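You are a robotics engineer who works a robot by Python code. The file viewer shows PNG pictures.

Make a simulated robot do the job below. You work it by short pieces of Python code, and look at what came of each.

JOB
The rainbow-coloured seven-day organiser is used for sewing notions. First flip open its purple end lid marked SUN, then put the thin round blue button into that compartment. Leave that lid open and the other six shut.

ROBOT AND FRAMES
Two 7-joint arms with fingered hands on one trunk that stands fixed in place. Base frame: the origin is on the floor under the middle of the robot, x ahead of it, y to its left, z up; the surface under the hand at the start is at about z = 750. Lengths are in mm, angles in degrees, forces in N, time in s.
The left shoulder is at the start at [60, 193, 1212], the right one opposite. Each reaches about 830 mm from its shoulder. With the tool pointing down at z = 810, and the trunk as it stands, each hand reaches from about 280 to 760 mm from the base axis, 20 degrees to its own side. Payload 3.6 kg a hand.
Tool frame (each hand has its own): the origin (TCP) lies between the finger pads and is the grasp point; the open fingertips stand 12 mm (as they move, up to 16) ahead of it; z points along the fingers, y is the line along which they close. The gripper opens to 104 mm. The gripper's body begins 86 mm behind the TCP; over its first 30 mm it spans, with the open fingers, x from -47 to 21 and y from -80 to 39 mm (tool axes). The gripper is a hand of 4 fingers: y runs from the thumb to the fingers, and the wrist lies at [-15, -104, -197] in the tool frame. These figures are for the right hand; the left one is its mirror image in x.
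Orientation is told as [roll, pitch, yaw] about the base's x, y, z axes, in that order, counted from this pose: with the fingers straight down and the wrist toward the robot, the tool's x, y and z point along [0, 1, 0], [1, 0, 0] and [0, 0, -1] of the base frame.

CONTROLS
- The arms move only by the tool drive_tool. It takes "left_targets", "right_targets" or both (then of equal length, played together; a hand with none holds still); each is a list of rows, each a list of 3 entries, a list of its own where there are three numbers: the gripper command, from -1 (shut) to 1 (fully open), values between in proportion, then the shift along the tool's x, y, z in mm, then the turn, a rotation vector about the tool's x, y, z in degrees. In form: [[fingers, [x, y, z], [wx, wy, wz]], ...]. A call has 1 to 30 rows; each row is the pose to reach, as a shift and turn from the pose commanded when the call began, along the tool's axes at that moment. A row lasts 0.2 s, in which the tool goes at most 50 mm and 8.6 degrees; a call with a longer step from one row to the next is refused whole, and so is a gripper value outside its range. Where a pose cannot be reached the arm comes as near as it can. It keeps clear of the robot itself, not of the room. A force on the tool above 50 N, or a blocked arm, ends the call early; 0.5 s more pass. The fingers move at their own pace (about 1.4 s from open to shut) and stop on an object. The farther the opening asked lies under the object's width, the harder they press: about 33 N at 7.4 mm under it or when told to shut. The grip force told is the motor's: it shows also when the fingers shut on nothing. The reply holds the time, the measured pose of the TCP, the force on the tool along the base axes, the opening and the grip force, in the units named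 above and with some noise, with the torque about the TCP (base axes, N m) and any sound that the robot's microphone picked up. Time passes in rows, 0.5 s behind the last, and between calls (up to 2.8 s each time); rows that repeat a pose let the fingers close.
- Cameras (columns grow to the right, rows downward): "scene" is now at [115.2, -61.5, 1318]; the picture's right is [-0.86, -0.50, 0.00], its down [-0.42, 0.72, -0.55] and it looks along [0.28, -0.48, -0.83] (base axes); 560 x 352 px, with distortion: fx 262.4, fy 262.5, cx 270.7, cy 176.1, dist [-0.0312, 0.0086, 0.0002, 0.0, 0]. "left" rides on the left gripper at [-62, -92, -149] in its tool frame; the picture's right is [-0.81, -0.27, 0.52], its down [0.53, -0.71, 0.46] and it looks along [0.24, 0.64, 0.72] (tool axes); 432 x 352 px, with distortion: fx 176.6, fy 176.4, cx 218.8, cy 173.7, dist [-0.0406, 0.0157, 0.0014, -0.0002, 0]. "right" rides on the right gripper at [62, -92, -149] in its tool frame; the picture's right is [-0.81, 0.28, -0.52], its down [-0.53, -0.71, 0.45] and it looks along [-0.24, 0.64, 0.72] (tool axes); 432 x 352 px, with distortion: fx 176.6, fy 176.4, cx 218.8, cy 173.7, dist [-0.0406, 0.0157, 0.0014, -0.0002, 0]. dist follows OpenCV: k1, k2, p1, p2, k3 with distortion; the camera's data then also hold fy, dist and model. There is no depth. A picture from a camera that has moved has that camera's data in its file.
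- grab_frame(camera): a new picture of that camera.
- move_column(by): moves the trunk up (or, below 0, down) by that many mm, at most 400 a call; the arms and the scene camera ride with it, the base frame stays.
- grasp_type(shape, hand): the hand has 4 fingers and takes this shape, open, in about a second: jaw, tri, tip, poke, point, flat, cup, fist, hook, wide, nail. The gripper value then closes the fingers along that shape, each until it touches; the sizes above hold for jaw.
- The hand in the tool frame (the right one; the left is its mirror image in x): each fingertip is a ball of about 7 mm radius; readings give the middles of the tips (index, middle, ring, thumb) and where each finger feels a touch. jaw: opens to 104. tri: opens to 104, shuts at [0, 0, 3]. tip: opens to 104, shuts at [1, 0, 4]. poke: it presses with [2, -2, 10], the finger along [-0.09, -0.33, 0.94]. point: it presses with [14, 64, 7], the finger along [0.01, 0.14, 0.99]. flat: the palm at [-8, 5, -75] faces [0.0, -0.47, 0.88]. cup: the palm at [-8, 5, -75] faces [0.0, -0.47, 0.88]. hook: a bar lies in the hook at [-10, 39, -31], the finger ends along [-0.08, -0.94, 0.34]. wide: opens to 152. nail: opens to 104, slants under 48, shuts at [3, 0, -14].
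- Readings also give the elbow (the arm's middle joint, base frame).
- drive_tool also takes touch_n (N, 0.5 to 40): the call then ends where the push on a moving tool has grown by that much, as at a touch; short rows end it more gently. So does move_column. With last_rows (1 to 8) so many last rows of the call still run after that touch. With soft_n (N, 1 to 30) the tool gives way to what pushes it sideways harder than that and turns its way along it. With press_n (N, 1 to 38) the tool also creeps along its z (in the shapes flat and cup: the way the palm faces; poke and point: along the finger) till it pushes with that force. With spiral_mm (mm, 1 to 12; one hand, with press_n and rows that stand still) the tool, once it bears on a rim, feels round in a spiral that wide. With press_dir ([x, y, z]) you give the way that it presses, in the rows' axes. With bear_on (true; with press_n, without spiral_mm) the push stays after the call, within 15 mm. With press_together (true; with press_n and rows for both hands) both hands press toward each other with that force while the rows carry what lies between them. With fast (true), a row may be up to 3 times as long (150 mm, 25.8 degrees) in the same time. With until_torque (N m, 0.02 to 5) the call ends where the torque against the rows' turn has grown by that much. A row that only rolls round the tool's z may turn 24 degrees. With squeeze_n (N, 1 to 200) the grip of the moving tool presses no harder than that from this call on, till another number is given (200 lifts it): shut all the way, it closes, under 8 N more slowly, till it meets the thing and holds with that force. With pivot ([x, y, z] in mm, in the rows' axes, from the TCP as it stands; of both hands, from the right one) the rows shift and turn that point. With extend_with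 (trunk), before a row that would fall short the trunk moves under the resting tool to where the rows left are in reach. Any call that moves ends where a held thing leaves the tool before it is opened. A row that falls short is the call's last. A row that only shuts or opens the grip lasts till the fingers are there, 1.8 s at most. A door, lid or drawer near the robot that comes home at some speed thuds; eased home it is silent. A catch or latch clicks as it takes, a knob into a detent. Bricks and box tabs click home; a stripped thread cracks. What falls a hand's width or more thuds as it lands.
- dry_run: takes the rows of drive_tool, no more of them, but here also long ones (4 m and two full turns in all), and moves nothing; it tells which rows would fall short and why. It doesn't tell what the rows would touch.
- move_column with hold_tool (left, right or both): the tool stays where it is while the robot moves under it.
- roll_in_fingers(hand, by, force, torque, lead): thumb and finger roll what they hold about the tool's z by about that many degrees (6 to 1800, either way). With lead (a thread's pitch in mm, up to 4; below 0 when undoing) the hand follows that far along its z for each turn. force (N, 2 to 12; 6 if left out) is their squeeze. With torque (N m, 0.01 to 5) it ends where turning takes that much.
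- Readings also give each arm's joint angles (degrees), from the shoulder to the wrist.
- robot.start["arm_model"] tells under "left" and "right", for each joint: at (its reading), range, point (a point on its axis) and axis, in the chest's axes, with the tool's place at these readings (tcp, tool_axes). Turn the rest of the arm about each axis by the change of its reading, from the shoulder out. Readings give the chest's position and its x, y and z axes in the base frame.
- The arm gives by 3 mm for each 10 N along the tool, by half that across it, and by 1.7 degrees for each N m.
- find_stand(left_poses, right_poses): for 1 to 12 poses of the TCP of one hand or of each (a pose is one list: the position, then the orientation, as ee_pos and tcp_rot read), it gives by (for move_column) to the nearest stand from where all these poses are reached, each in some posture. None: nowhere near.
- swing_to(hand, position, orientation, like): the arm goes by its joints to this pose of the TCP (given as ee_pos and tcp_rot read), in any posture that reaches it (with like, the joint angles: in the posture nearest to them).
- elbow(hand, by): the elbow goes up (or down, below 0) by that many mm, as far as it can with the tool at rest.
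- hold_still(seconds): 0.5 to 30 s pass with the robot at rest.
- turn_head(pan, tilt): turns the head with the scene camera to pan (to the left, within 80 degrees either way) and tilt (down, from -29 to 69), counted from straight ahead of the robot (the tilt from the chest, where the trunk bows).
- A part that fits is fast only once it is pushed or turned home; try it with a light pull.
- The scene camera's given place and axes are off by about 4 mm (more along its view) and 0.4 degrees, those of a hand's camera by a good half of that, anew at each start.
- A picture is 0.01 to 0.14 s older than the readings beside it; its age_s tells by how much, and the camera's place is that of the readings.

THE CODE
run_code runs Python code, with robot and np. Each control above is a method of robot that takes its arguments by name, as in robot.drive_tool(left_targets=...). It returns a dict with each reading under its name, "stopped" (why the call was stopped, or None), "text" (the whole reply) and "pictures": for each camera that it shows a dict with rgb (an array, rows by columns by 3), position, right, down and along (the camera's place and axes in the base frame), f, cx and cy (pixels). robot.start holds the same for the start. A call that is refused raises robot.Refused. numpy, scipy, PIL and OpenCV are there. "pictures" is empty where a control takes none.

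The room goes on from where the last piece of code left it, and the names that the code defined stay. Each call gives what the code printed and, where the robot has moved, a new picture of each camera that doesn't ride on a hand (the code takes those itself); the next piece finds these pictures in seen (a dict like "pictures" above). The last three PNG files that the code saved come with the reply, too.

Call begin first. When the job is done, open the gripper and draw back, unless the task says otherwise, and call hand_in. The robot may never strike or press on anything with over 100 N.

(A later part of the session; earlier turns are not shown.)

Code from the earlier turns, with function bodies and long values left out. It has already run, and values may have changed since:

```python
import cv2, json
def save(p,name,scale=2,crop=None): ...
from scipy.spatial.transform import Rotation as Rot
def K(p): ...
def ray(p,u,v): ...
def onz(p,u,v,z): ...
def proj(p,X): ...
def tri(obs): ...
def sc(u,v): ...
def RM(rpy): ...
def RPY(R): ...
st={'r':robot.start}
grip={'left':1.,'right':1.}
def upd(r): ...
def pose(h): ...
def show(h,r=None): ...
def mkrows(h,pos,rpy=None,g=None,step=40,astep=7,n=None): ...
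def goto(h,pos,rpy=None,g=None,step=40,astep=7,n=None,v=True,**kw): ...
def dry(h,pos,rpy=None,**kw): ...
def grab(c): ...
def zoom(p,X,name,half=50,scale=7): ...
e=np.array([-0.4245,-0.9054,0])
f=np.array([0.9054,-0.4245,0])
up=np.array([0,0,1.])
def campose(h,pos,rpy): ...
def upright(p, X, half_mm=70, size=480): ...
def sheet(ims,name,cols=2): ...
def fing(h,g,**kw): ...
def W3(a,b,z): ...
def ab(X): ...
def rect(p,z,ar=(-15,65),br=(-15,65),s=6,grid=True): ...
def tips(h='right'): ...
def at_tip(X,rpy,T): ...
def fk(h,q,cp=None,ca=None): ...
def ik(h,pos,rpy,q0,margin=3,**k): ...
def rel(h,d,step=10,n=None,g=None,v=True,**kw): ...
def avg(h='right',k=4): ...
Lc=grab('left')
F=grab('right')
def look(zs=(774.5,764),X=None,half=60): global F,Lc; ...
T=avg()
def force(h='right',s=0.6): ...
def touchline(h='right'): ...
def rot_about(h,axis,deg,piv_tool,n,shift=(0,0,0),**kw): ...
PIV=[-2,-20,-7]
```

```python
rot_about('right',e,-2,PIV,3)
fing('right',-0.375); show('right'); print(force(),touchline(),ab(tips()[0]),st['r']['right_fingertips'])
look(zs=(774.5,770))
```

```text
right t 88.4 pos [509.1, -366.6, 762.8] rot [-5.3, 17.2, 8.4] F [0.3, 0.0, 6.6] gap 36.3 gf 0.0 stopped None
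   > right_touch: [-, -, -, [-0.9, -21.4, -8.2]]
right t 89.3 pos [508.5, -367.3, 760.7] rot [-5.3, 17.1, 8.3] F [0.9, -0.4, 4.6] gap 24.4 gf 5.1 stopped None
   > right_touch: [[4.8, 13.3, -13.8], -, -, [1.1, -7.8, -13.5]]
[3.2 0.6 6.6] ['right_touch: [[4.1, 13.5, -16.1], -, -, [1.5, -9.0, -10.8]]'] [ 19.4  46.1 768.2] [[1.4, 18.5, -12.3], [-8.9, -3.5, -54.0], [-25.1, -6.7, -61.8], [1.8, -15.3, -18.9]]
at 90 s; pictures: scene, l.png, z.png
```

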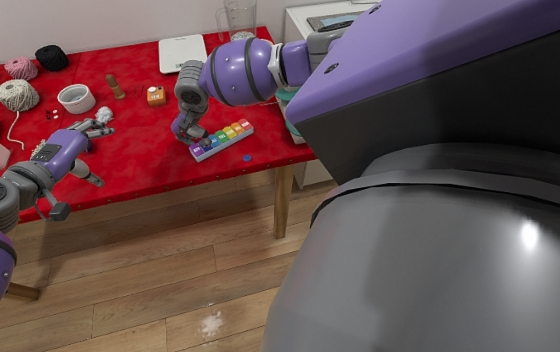

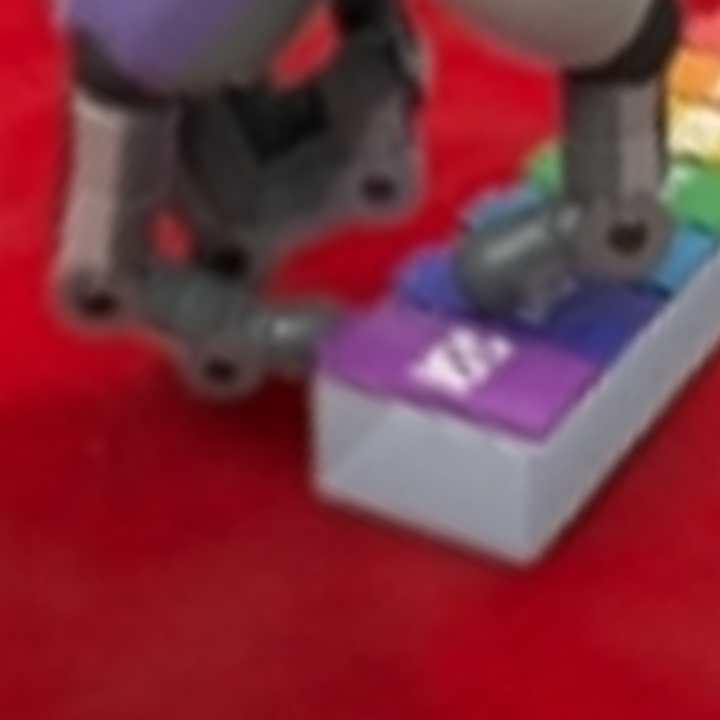

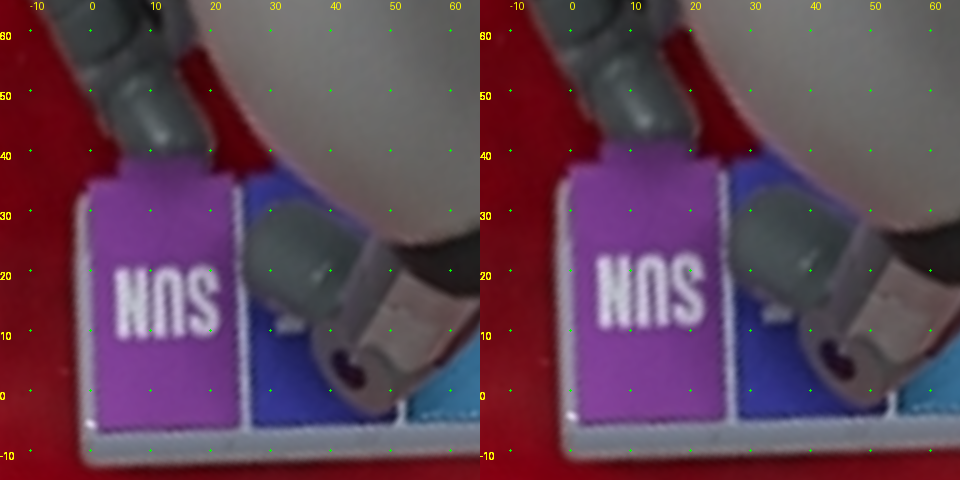

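```python
p,R=pose('right')
grip['right']=-0.28
d=R.T@np.array([0,0,1.])
upd(robot.drive_tool(right_targets=[[-0.28,(d*k).tolist(),[0,0,0]] for k in [1,2,3,4.5,5,5]])); show('right')
T=avg(); print(ab(T[0]),ab(T[3]),st['r']['right_fingertips'],touchline())
look(zs=(774.5,T[0][2]))
```

```text
right t 91.3 pos [507.5, -366.9, 763.8] rot [-5.3, 17.2, 8.3] F [-0.1, -0.8, 0.0] gap 38.9 gf 0.1 stopped None
[ 15.2  52.  769.3] [ 43.7  10.2 785.7] [[1.8, 26.0, -14.0], [-9.1, -4.2, -47.9], [-25.5, -8.2, -56.8], [0.9, -27.2, -14.6]] []
at 93 s; pictures: scene, l.png, z.png
```

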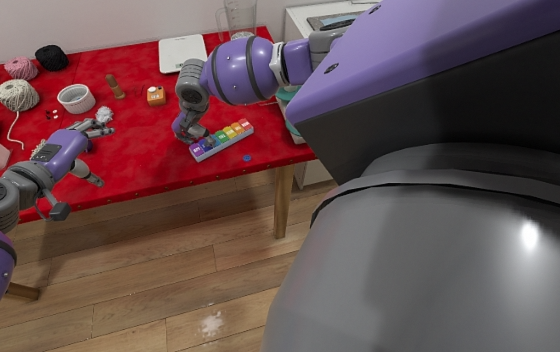

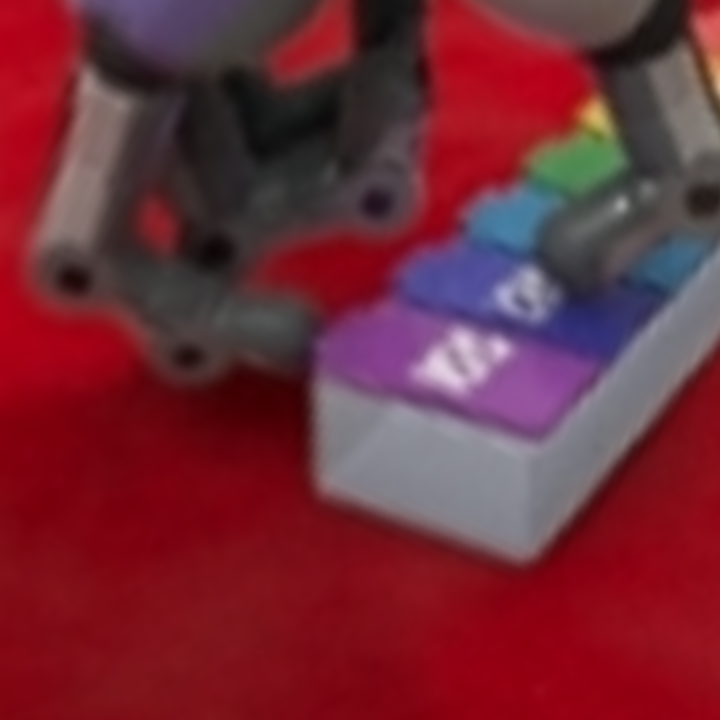

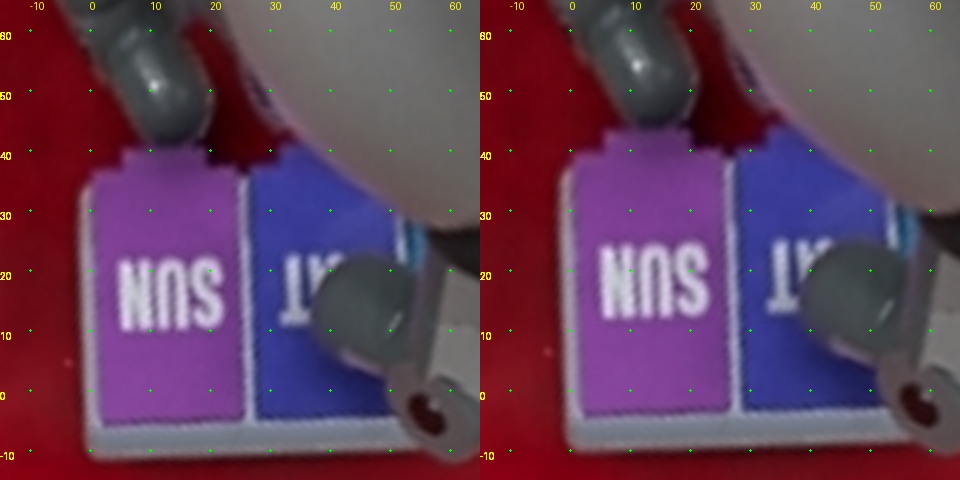

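```python
rel('right',4*up+5*f,n=2,v=False)
fing('right',-0.34); r=upd(robot.hold_still(seconds=0.5)); print(st['r']['right_fingertips'],st['r']['right_finger_gap'])
IT=np.array(st['r']['right_fingertips'][0]); TT=np.array(st['r']['right_fingertips'][3])
ori=[0,25,13]
print('thumb-index',(RM(ori)@(TT-IT))@np.array([e,f,up]).T)
avg()
goto('right',at_tip(W3(15.5,53,766),ori,IT),ori,step=2,astep=1.5,touch_n=2.5)
T=avg(); print(ab(T[0]),ab(T[3]),touchline())
look(zs=(774.5,T[0][2]))
```

```text
[[2.2, 23.1, -14.1], [-9.2, -4.5, -46.6], [-25.2, -7.1, -54.9], [1.2, -25.2, -14.9]] 33.7
thumb-index [ 27.6 -33.6  21.1]
right t 99.2 pos [510.2, -367.5, 763.7] rot [0.0, 25.1, 13.0] F [-0.2, -0.9, 0.2] gap 33.7 gf 0.1 stopped None
[ 14.5  51.9 766.7] [ 42.   18.4 787.9] []
at 101 s; pictures: scene, l.png, z.png
```

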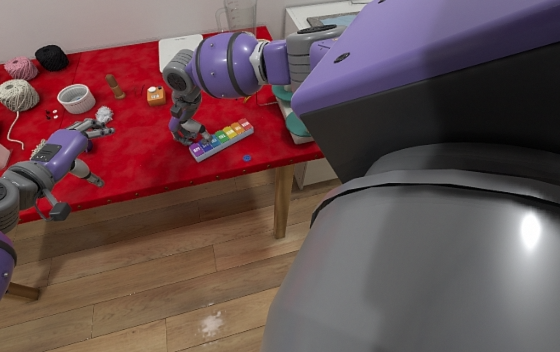

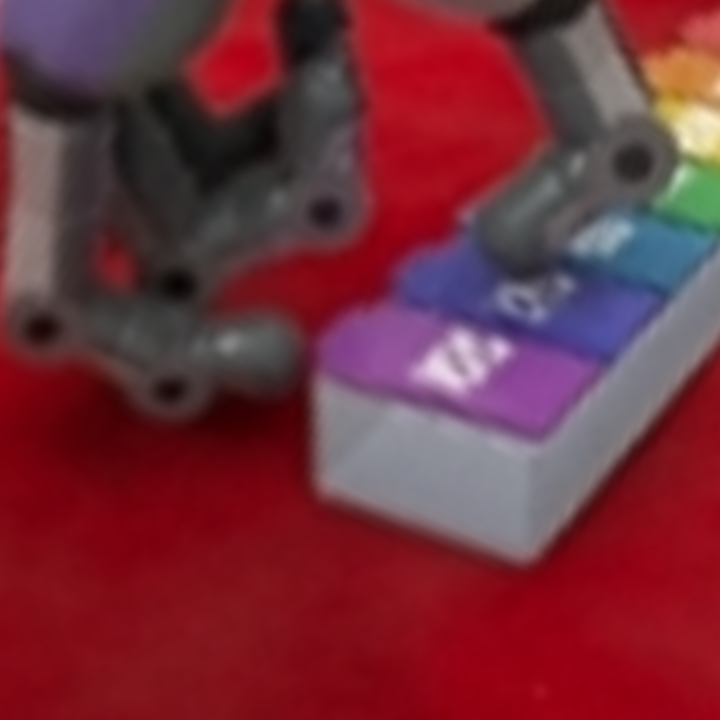

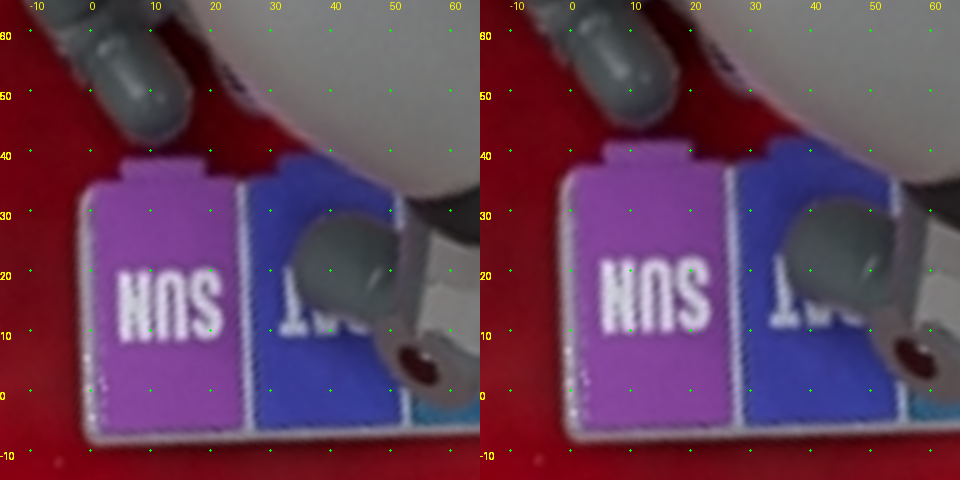

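```python
rel('right',1.5*e-1.5*up,n=2,v=False)
rel('right',-9.2*f,step=0.7,touch_n=1.8)
T=avg(); print(ab(T[0]),ab(T[3]),touchline()); 
look(zs=(774.5,T[0][2]))
```

```text
right t 105.0 pos [503.6, -364.5, 761.6] rot [-0.1, 25.1, 12.9] F [0.0, -0.6, -0.4] gap 33.7 gf 0.1 stopped None
[ 15.1  44.9 764.5] [ 42.6  11.3 785.7] []
at 107 s; pictures: scene, l.png, z.png
```

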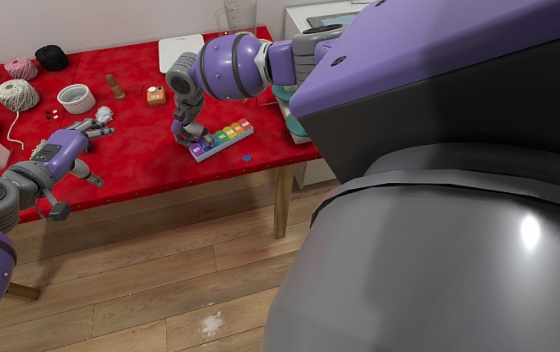

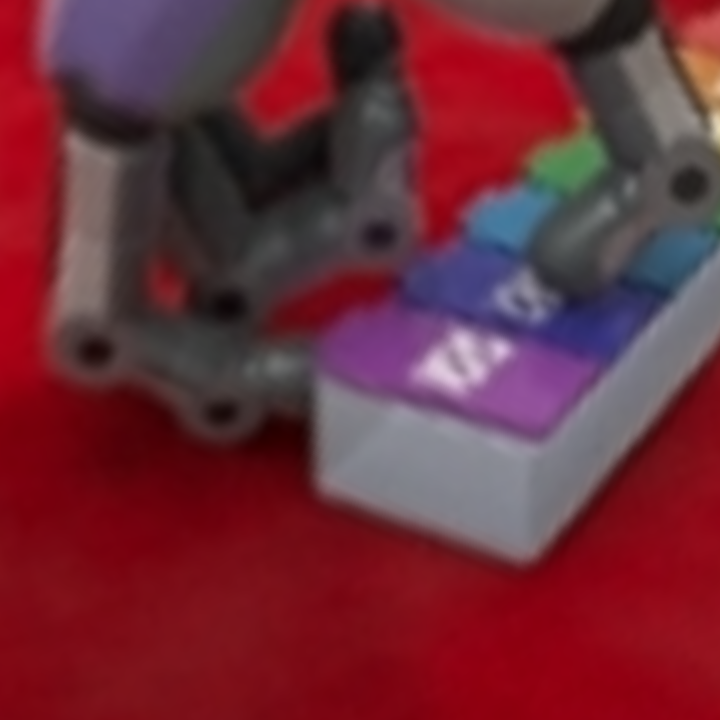

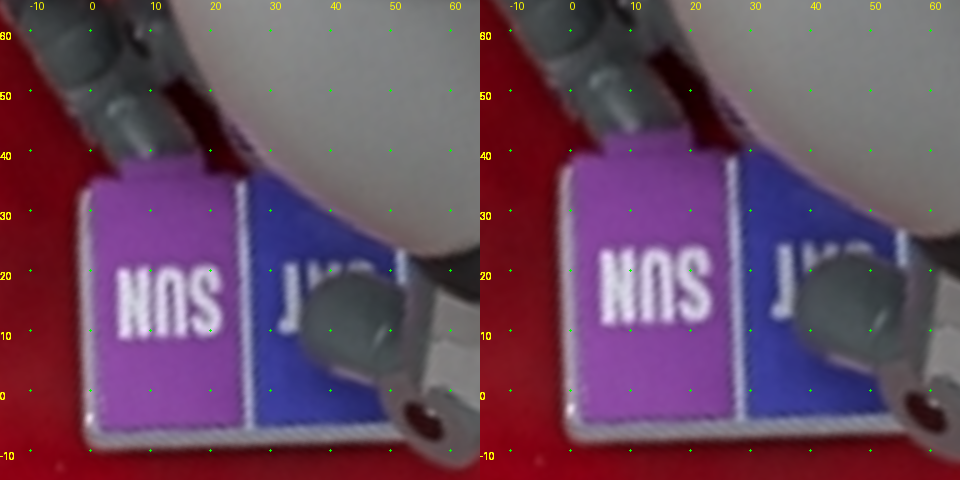

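```python
def boxshift(p0,p1):
    uv=proj(p0,[W3(10,-6,750),W3(10,-6,775),W3(8,25,755),W3(8,25,775),W3(30,-6,750)])
    x0,y0=np.floor(uv.min(0)-4).astype(int); x1,y1=np.ceil(uv.max(0)+5).astype(int)
    g=lambda p:(p['rgb'][...,2].astype(np.float32))
    a=g(p0)[y0:y1,x0:x1]; b=g(p1)[y0:y1,x0:x1]
    M=np.eye(2,3,dtype=np.float32); cv2.findTransformECC(a,b,M,cv2.MOTION_TRANSLATION,(3,50,1e-4),None,3)
    return np.round(M[:,2]*1.8,2).tolist()
L0=grab('left')
for i in range(4):
    rel('right',-1.0*f,n=2,v=False); Fz=force(); t=touchline(); s=boxshift(L0,grab('left')); print(i,Fz,t,ab(tips()[0]),s)
    if np.linalg.norm(s)>0.5 or (t and '[[' in t[0]): break
look(zs=(774.5,T[0][2]))
```

```text
0 [-0.1 -0.2 -0.2] [] [ 15.1  45.7 764.7] [1.590000033378601, -0.12999999523162842]
at 108 s; pictures: scene, l.png, z.png
```

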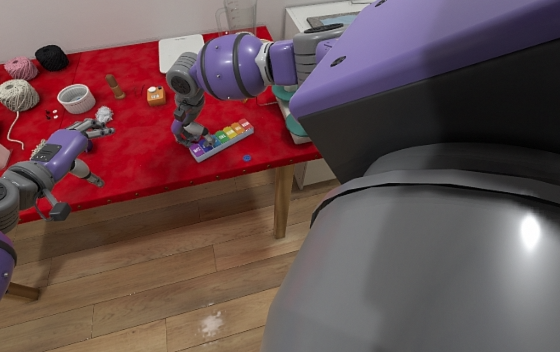

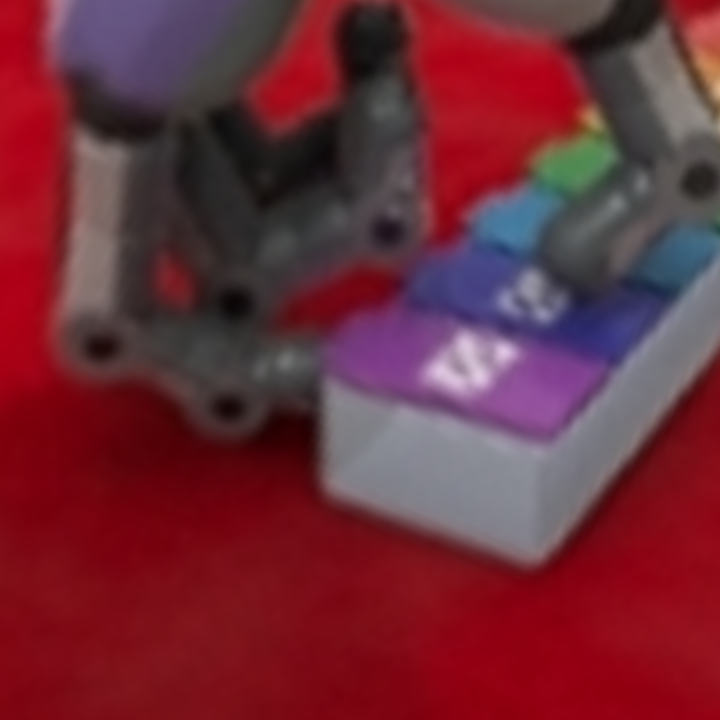

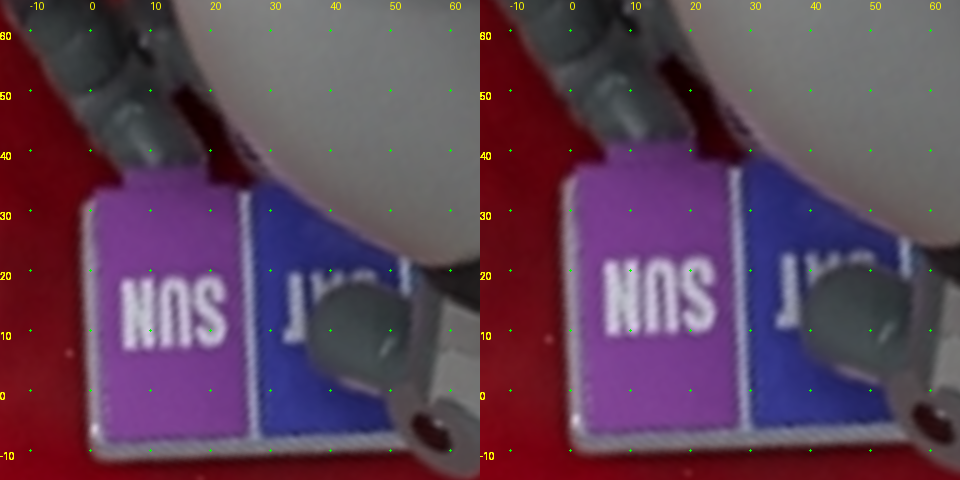

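```python
L0=grab('left')
for i in range(7):
    rel('right',-0.8*up,n=2,v=False); Fz=force(); print(i,Fz,touchline(),ab(tips()[0]),boxshift(L0,grab('left')))
    if Fz[2]>5.3: break
PIV=[-1,-19,-7]
for i in range(3):
    rot_about('right',e,2.5,PIV,4,shift=-0.4*f); print(force(),touchline(),ab(tips()[0]),st['r']['right_fingertips'][0],boxshift(L0,grab('left')))
look(zs=(774.5,770))
```

```text
0 [-0.6 -0.7 -0.1] [] [ 15.7  43.5 763.2] [0.09000000357627869, 0.009999999776482582]
1 [0.6 0.6 0.3] [] [ 15.7  43.5 763.2] [0.03999999910593033, -0.009999999776482582]
2 [-0.1  0.1 -0.2] ['right_touch: [-, -, -, [-2.5, -18.6, -7.2]]'] [ 15.9  44.6 761.6] [-0.03999999910593033, 0.009999999776482582]
3 [-0.6 -1.3  1.2] ['right_touch: [-, -, -, [-2.4, -19.8, -6.7]]'] [ 15.9  45.1 761.8] [-0.2199999988079071, 0.1599999964237213]
4 [-0.8 -0.7  4.9] ['right_touch: [-, -, -, [-1.8, -19.4, -7.4]]'] [ 16.3  45.2 761.6] [-0.5, 0.4000000059604645]
5 [-2.6  1.   8.4] ['right_touch: [-, -, -, [-2.6, -20.2, -7.0]]'] [ 15.6  44.6 761.9] [-0.6800000071525574, 0.5]
right t 116.5 pos [501.9, -365.3, 760.6] rot [-1.9, 23.1, 11.9] F [-1.3, 0.2, 5.4] gap 34.9 gf 0.0 stopped None
   > right_touch: [-, -, -, [-2.0, -19.5, -8.1]]
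[-0.8 -1.2  5.4] ['right_touch: [-, -, -, [-2.0, -19.3, -7.8]]'] [ 16.2  44.7 762.9] [1.7, 24.9, -13.0] [-1.1100000143051147, 0.5799999833106995]
right t 118.3 pos [502.9, -365.5, 762.8] rot [-3.5, 21.1, 11.3] F [-0.3, 0.5, 7.1] gap 34.5 gf 0.1 stopped None
   > right_touch: [-, -, -, [-1.9, -19.3, -7.1]]
[-1.2  0.2  6.3] ['right_touch: [-, -, -, [-2.9, -19.9, -8.2]]'] [ 16.2  45.5 765.3] [1.7, 24.9, -13.0] [-1.340000033378601, 0.7099999785423279]
right t 119.9 pos [503.3, -366.0, 763.0] rot [-5.0, 19.4, 10.8] F [-1.5, -0.4, 5.0] gap 34.7 gf 0.0 stopped None
   > right_touch: [-, -, -, [-2.3, -18.3, -8.2]]
[-0.9  0.   6.1] ['right_touch: [-, -, -, [-1.8, -19.6, -8.2]]'] [ 16.3  46.1 766.7] [1.7, 24.9, -13.0] [-1.3300000429153442, 0.699999988079071]
at 120 s; pictures: scene, l.png, z.png
```

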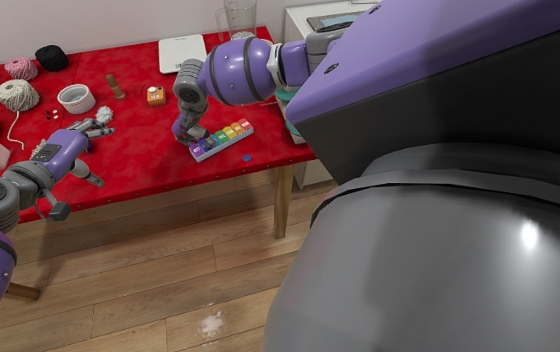

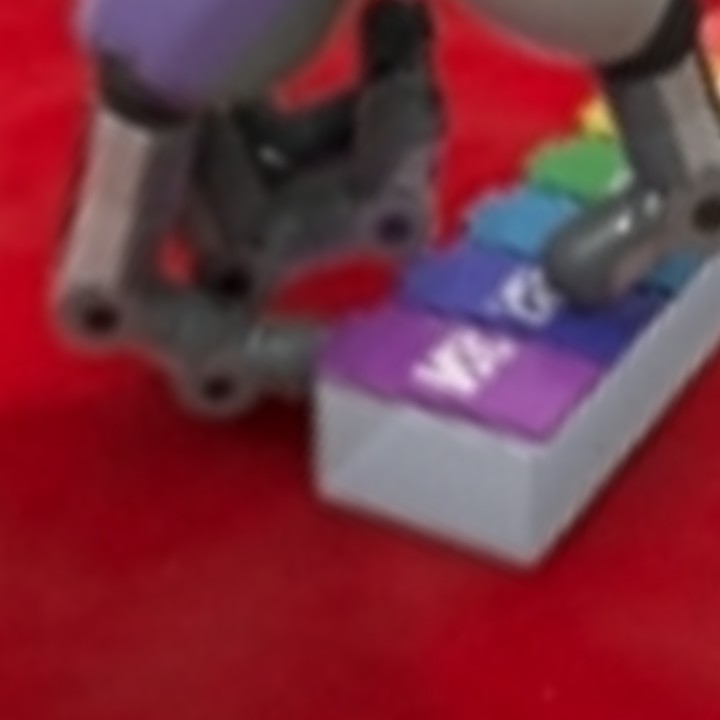

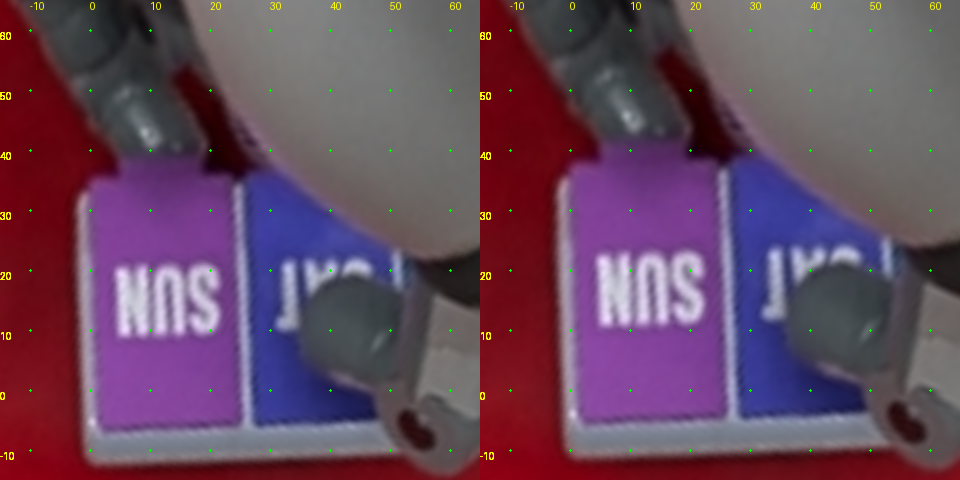

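```python
for i in range(3):
    rot_about('right',e,2.5,PIV,4,shift=-0.7*f); print(force(),touchline(),ab(tips()[0]),st['r']['right_fingertips'][0],boxshift(L0,grab('left')))
look(zs=(774.5,770))
```

```text
right t 121.6 pos [503.4, -365.5, 761.6] rot [-6.6, 16.9, 10.3] F [0.2, -1.4, 5.3] gap 34.3 gf 0.1 stopped None
   > right_touch: [-, -, -, [4.9, -19.2, -9.1]]
[ 1.  -1.8  5.8] ['right_touch: [-, -, -, [4.9, -19.2, -10.2]]'] [ 15.7  46.  766.5] [1.7, 24.9, -13.0] [-1.1799999475479126, 0.6399999856948853]
right t 123.4 pos [504.0, -365.7, 763.7] rot [-7.9, 15.0, 10.1] F [0.3, -1.3, 6.1] gap 34.5 gf 0.2 stopped None
   > right_touch: [-, -, -, [8.3, -20.3, -8.5]]
[ 0.3 -2.   6.4] ['right_touch: [-, -, -, [7.9, -20.2, -9.9]]'] [ 15.6  46.1 769.5] [1.7, 24.9, -13.0] [-1.0299999713897705, 0.7799999713897705]
right t 125.1 pos [503.7, -365.4, 763.9] rot [-9.5, 12.9, 9.8] F [1.2, -1.0, 6.3] gap 35.5 gf 0.0 stopped None
   > right_touch: [[4.0, 20.5, -16.1], -, -, [8.1, -19.4, -8.8]]
[ 1.8 -0.6  6.5] ['right_touch: [[4.5, 20.1, -15.7], -, -, [7.8, -18.9, -9.2]]'] [ 14.4  45.4 772.1] [2.1, 25.1, -14.8] [-0.5299999713897705, 0.8299999833106995]
at 126 s; pictures: scene, l.png, z.png
```

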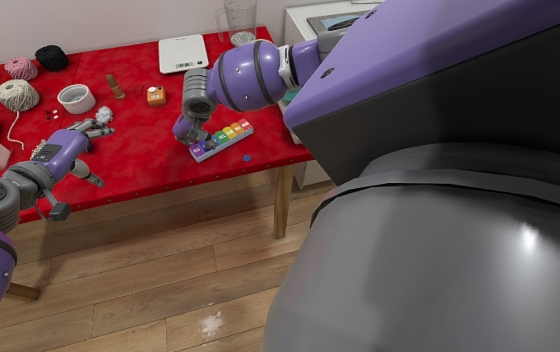

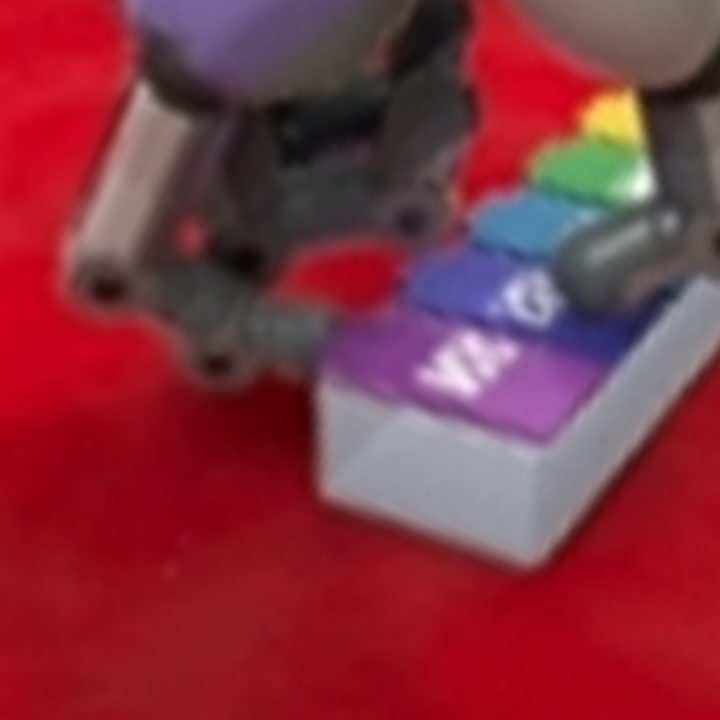

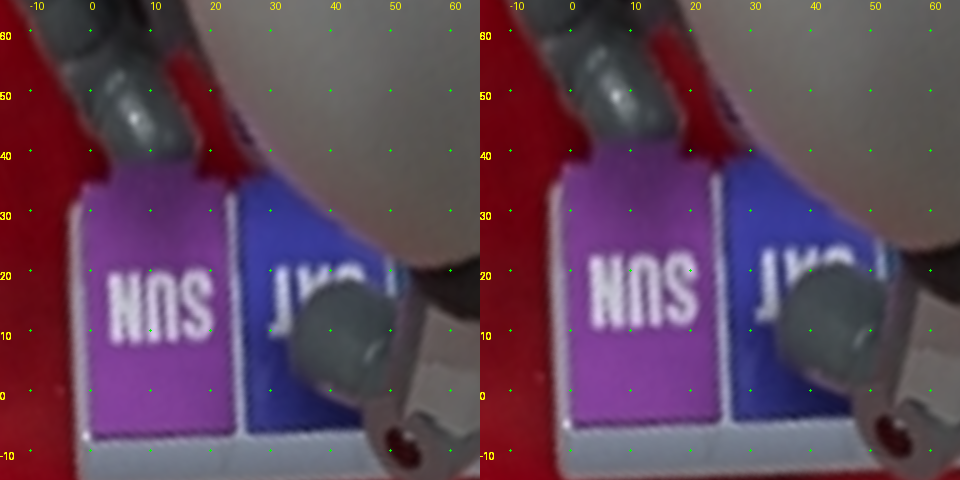

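```python
PIV=[7,-19,-9]
for i in range(2):
    rot_about('right',e,2.5,PIV,4,shift=-0.5*f); print(force(),touchline(),ab(tips()[0]),st['r']['right_fingertips'][0],boxshift(L0,grab('left')))
look(zs=(774.5,770))
```

```text
right t 126.8 pos [503.4, -367.0, 765.3] rot [-11.1, 11.1, 9.4] F [2.2, -0.3, 6.6] gap 34.8 gf 0.1 stopped None
   > right_touch: [[4.2, 19.6, -15.2], -, -, [8.2, -19.7, -8.7]]
[ 1.9 -0.4  6.2] ['right_touch: [[3.6, 19.2, -15.3], -, -, [7.8, -19.9, -8.7]]'] [ 16.   45.7 774.2] [2.1, 25.1, -14.8] [0.3799999952316284, 0.18000000715255737]
right t 128.7 pos [504.4, -365.1, 766.1] rot [-12.5, 8.8, 9.0] F [1.2, 0.0, 5.4] gap 35.2 gf 0.0 stopped None
   > right_touch: [[5.2, 20.0, -15.0], -, -, [8.4, -20.0, -9.1]]
[1.4 0.  3.2] ['right_touch: [[5.2, 19.4, -14.5], -, -, [6.9, -20.3, -8.6]]'] [ 15.3  44.6 775.3] [1.6, 23.9, -14.1] [1.0399999618530273, 0.47999998927116394]
at 129 s; pictures: scene, l.png, z.png
```

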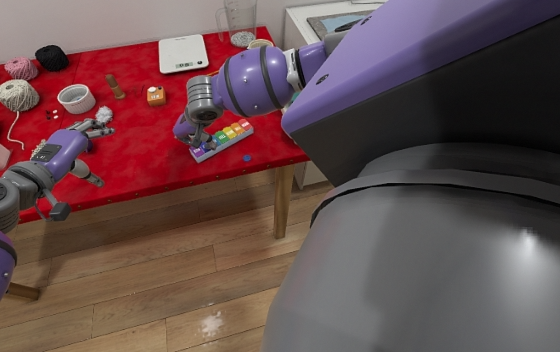

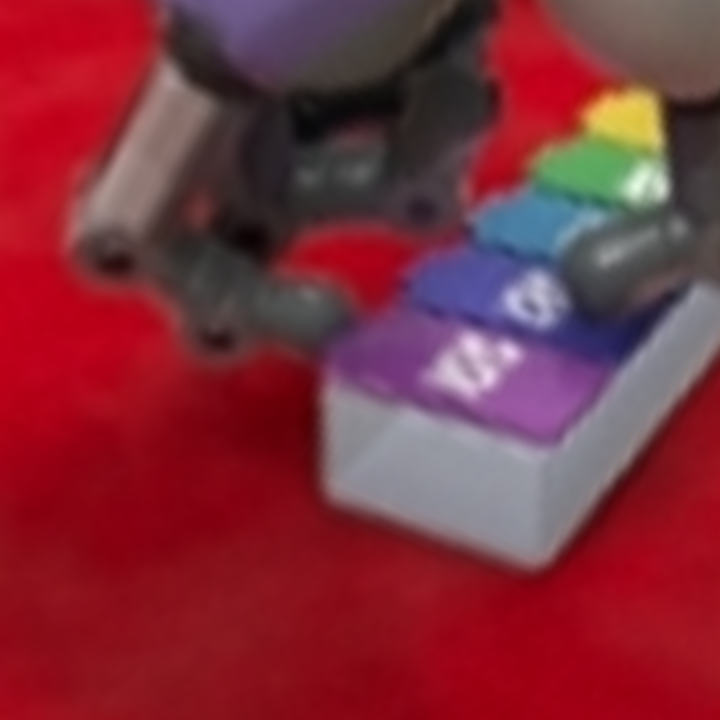

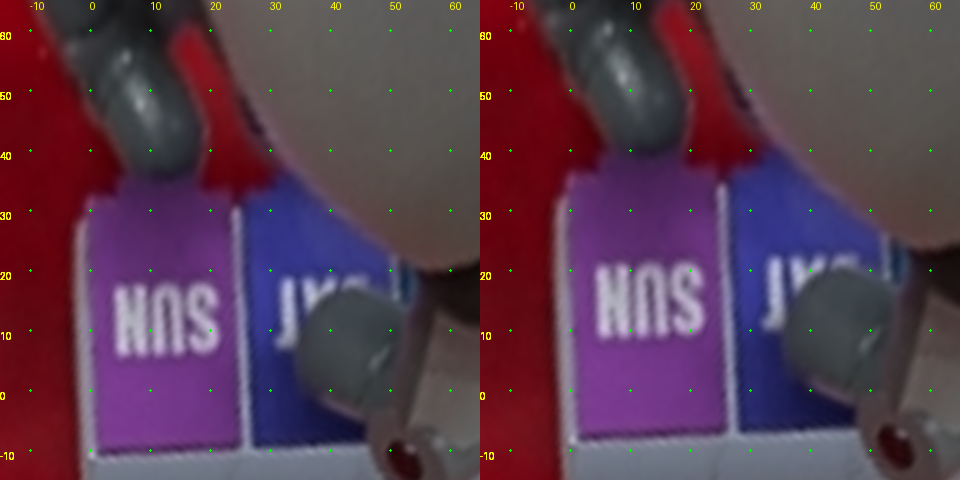

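```python
rel('right',4*f+3*up,n=3,v=False); rel('right',4*f+25*up,step=8)
cands=[]
for a in [40,80,120]:
  for b in [90,120,150]:
    for rpy in [[-30,30,-25],[-45,20,-40],[-45,35,-25],[-40,10,-60],[-50,0,-70]]:
      pos=W3(a,b,815); c=campose('right',pos,rpy); X=W3(12,36,770); uv=proj(c,X)[0]; d=ab(c['position'])-ab(X)
      if 15<uv[0]<200 and 15<uv[1]<335 and d[1]>30:
        q,er,el=ik('right',pos,rpy,np.array(st['r']['right_joint angles']))
        if er<1: print(a,b,rpy,uv,d,round(np.linalg.norm(d)),round(d[1]/np.linalg.norm(d),2),q)
```

```text
right t 131.6 pos [508.2, -368.2, 791.3] rot [-12.5, 8.7, 9.0] F [0.6, -0.4, -0.3] gap 34.8 gf 0.0 stopped None
40 90 [-45, 20, -40] [141.3 227.6] [-132.6   30.2  133.9] 191 0.16 [ 91.3  21.3 -86.3  29.1  42.5 -84.3  35.6]
80 90 [-45, 20, -40] [106. 214.] [-92.6  30.2 133.9] 166 0.18 [ 91.3  29.5 -89.4  38.5  45.1 -84.2  37.4]
80 90 [-40, 10, -60] [116.5 261.5] [-93.2  73.1 134. ] 179 0.41 [ 90.9  20.9 -83.1  20.1  40.9 -85.7  51.9]
120 90 [-45, 20, -40] [ 50.4 192.6] [-52.6  30.2 133.9] 147 0.21 [ 90.5  35.8 -89.   43.8  44.7 -83.1  37. ]
120 90 [-40, 10, -60] [ 53.4 278.2] [-53.2  73.1 134. ] 162 0.45 [ 91.1  29.8 -88.8  30.7  46.  -85.9  54.3]
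120 120 [-30, 30, -25] [ 40.8 183.7] [-20.1  54.2 175.4] 185 0.29 [ 90.8  29.8 -70.1  20.2  48.7 -71.3   5.3]
at 132 s; pictures: scene
```

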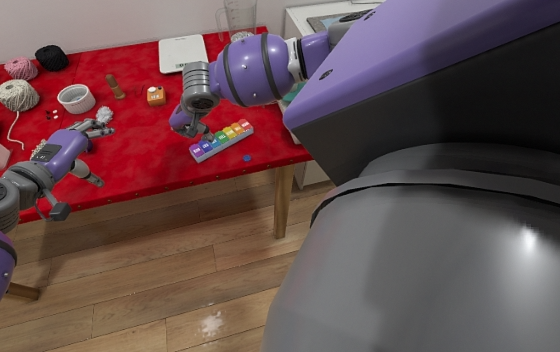

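```python
goto('right',W3(60,70,840),[-20,10,-20],step=20,astep=6)
dry('right',W3(120,95,820),[-42,10,-60],step=20,astep=6)
goto('right',W3(120,95,820),[-42,10,-60],step=20,astep=6,touch_n=5)
avg(k=1)
G=grab('right'); save(G,'r.png'); upright(G,W3(25,33,768),45,900).save('z.png')
```

```text
right t 133.2 pos [533.5, -408.9, 838.5] rot [-19.7, 10.2, -20.0] F [-0.2, 0.1, 0.4] gap 34.8 gf 0.1 stopped None
every row is in reach
right fingertips at the last pose, as now bent (base frame): [[553.0, -489.0, 826.0], [554.0, -462.0, 862.0], [549.0, -466.0, 879.0], [530.0, -447.0, 835.0]]
right t 136.3 pos [531.2, -472.2, 820.7] rot [-42.1, 10.1, -59.7] F [0.3, 0.5, 0.8] gap 34.8 gf 0.0 stopped None
at 137 s; pictures: scene, r.png, z.png
```

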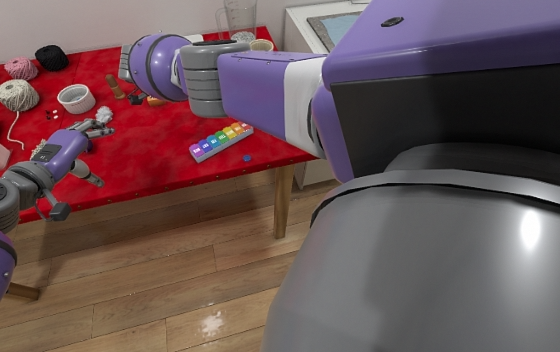

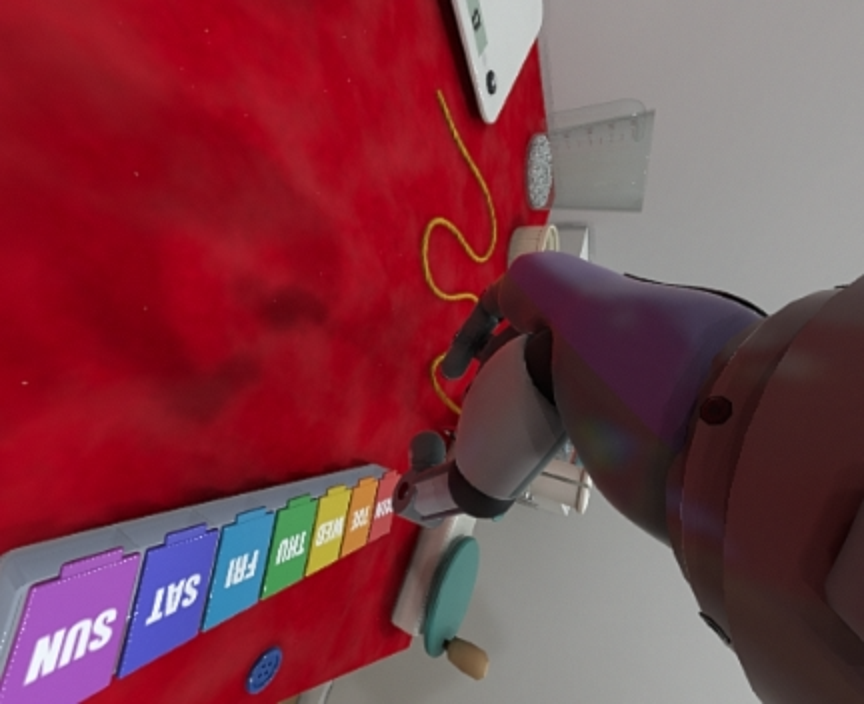

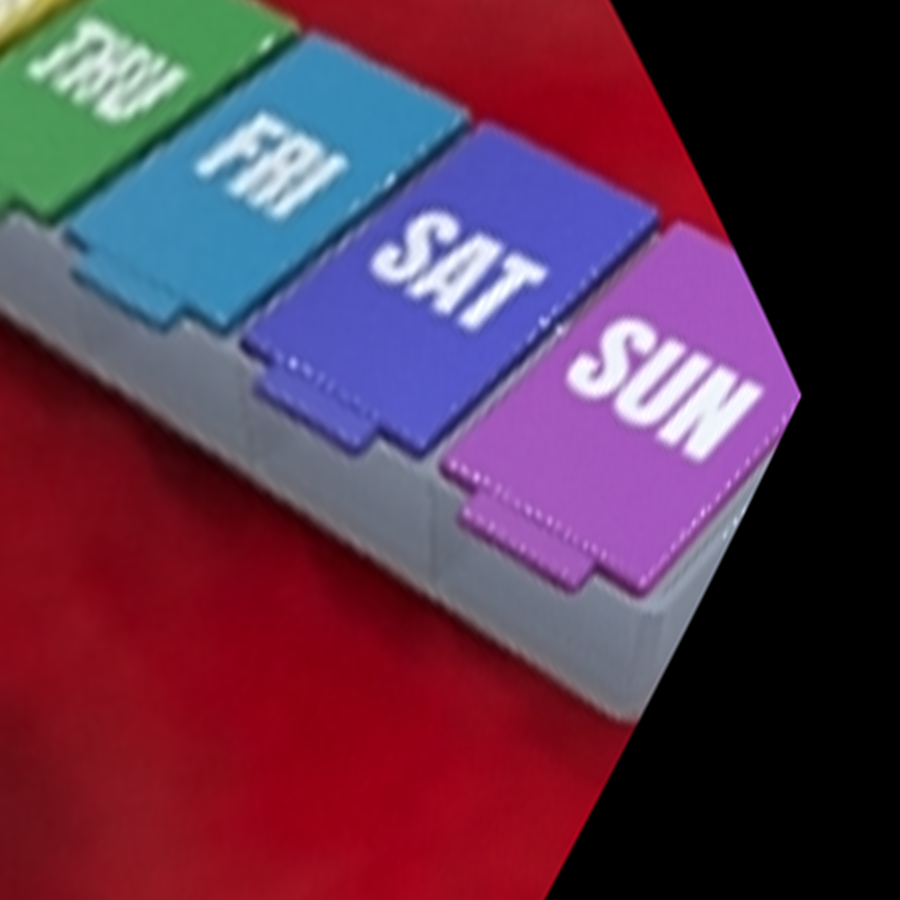

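```python
goto('right',W3(50,70,850),[-10,15,0],step=20,astep=7)
fing('right',-0.1); upd(robot.hold_still(seconds=0.5)); print(st['r']['right_fingertips'],st['r']['right_finger_gap'])
IT=np.array(st['r']['right_fingertips'][0]); TT=np.array(st['r']['right_fingertips'][3])
for sg in [15,-15]:
    Rn=RM([0,20,44])@Rot.from_euler('y',sg,degrees=True).as_matrix(); print(sg,RPY(Rn),'z.f',Rn[:,2]@f)
    if Rn[:,2]@f>Rot.from_euler('y',0).as_matrix()[0,2]+RM([0,20,44])[:,2]@f: ori=RPY(Rn).tolist()
print(ori,'thumb-index',(RM(ori)@(TT-IT))@np.array([e,f,up]).T)
tgt=at_tip(W3(14,55,790),ori,IT)
print(ik('right',at_tip(W3(14,42,765),ori,IT),ori,np.array(st['r']['right_joint angles'])))
dry('right',tgt,ori,step=15,astep=6)
```

```text
right t 139.1 pos [538.3, -396.9, 849.8] rot [-10.3, 14.6, -0.2] F [-0.2, -0.2, 0.6] gap 34.8 gf 0.0 stopped None
[[1.4, 31.1, -13.7], [-9.2, -4.5, -46.6], [-25.2, -7.1, -54.9], [1.2, -30.8, -14.6]] 45.1
15 [15. 20. 44.] z.f -0.35956056614845083
-15 [-15.  20.  44.] z.f 0.12407047902547161
[-14.999999999999998, 20.000000000000004, 44.0] thumb-index [ 54.  -20.7  22. ]
(array([ 63.8,  57.1, -58.6,  80.4,  62.4, -52.3, -29.8]), np.float64(0.0004810987926389823), array([ 191.9, -441.9, 1075.1]))
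every row is in reach
right fingertips at the last pose, as now bent (base frame): [[538.0, -361.0, 791.0], [524.0, -377.0, 836.0], [534.0, -386.0, 848.0], [496.0, -402.0, 812.0]]
at 140 s; pictures: scene
```

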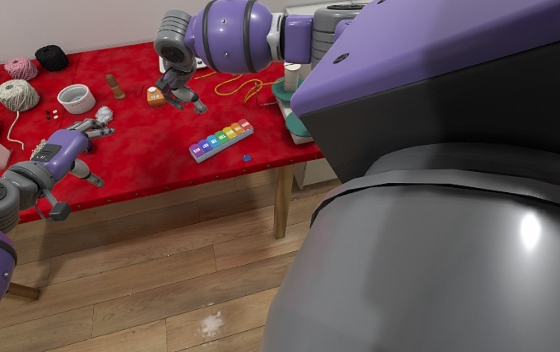

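```python
goto('right',at_tip(W3(14,58,810),ori,IT),ori,step=15,astep=6)
avg(k=2)
goto('right',at_tip(W3(14,56,770),ori,IT),ori,step=5,touch_n=2.5)
T=avg(); print(ab(T[0]),ab(T[3]),touchline())
def look(zs=(774.5,764),X=None,half=60,ar=(-15,80),br=(-20,70)):
    global Lc,F
    Lc=grab('left'); upright(Lc,W3(12,25,778) if X is None else X,half,720).save('l.png'); F=grab('right')
    sheet([rect(F,z,ar,br) for z in zs],'z.png')
look(zs=(774.5,T[0][2]))
```

```text
right t 142.2 pos [520.3, -388.4, 809.3] rot [-14.9, 20.0, 44.3] F [-0.1, 0.3, 0.5] gap 45.1 gf 0.1 stopped None
right t 145.5 pos [518.1, -387.8, 768.0] rot [-14.8, 20.0, 44.3] F [0.5, -0.8, 0.1] gap 45.1 gf 0.0 stopped None
[ 15.   55.5 769.5] [ 69.1  35.  791.6] []
at 148 s; pictures: scene, l.png, z.png
```

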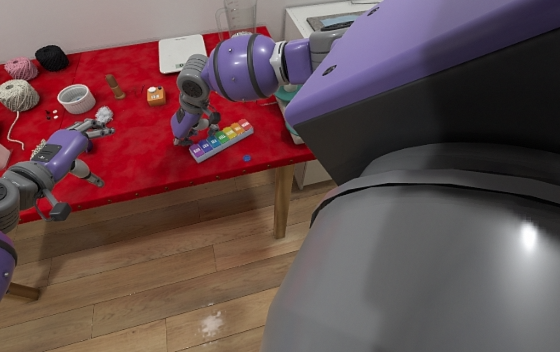

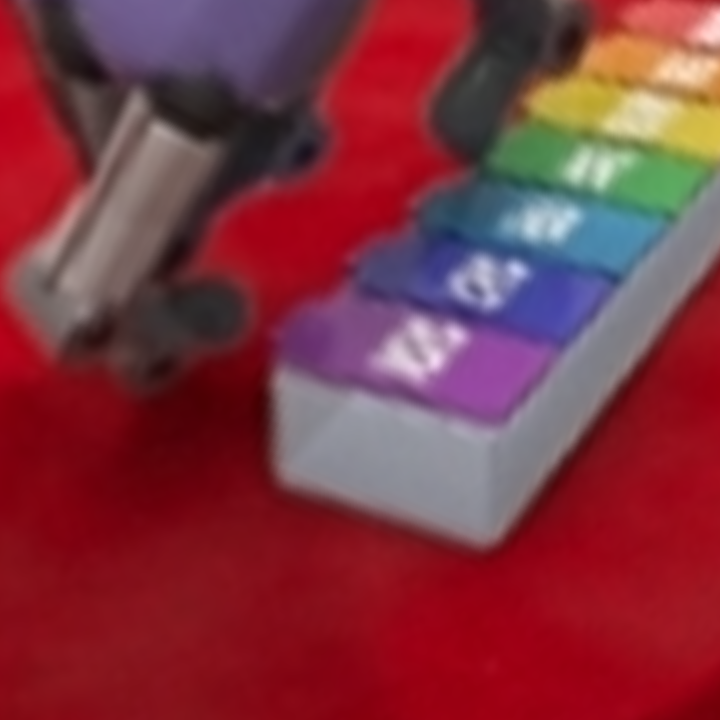

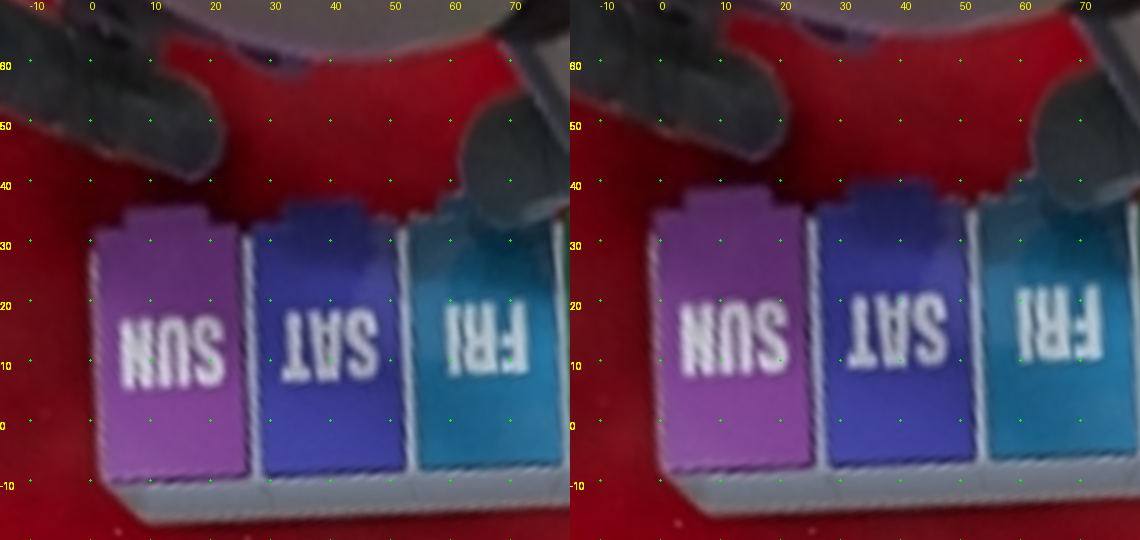

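```python
Rz=Rot.from_euler('z',2.7,degrees=True).as_matrix(); e2=Rz@e; f2=Rz@f
rel('right',-3*e-5*up-4*f,step=1.5,touch_n=2,v=False)
L0=grab('left')
rel('right',-6.5*f2,step=0.8,touch_n=2,v=False)
for i in range(7):
    Fz=force(); t=touchline(); s=boxshift(L0,grab('left')); print(i,Fz,t,ab(tips()[0]),ab(tips()[3]),s)
    if np.linalg.norm(s)>0.5 or t: break
    rel('right',-1.0*f2,n=2,v=False)
look(zs=(774.5,765))
```

```text
0 [ 0.1 -1.1  0.3] [] [ 12.9  46.3 764.5] [ 67.1  25.8 786.5] [0.3100000023841858, 0.07999999821186066]
1 [0.3 0.3 0.4] [] [ 11.   43.6 765.5] [ 65.1  23.2 787.5] [0.4300000071525574, 0.07000000029802322]
2 [-0.4  0.3  0. ] [] [ 13.3  42.7 764.9] [ 67.4  22.2 786.9] [0.46000000834465027, 0.07999999821186066]
3 [ 0.5 -0.2  0.3] [] [ 12.4  42.2 763.8] [ 66.5  21.7 785.8] [0.5699999928474426, 0.11999999731779099]
at 155 s; pictures: scene, l.png, z.png
```

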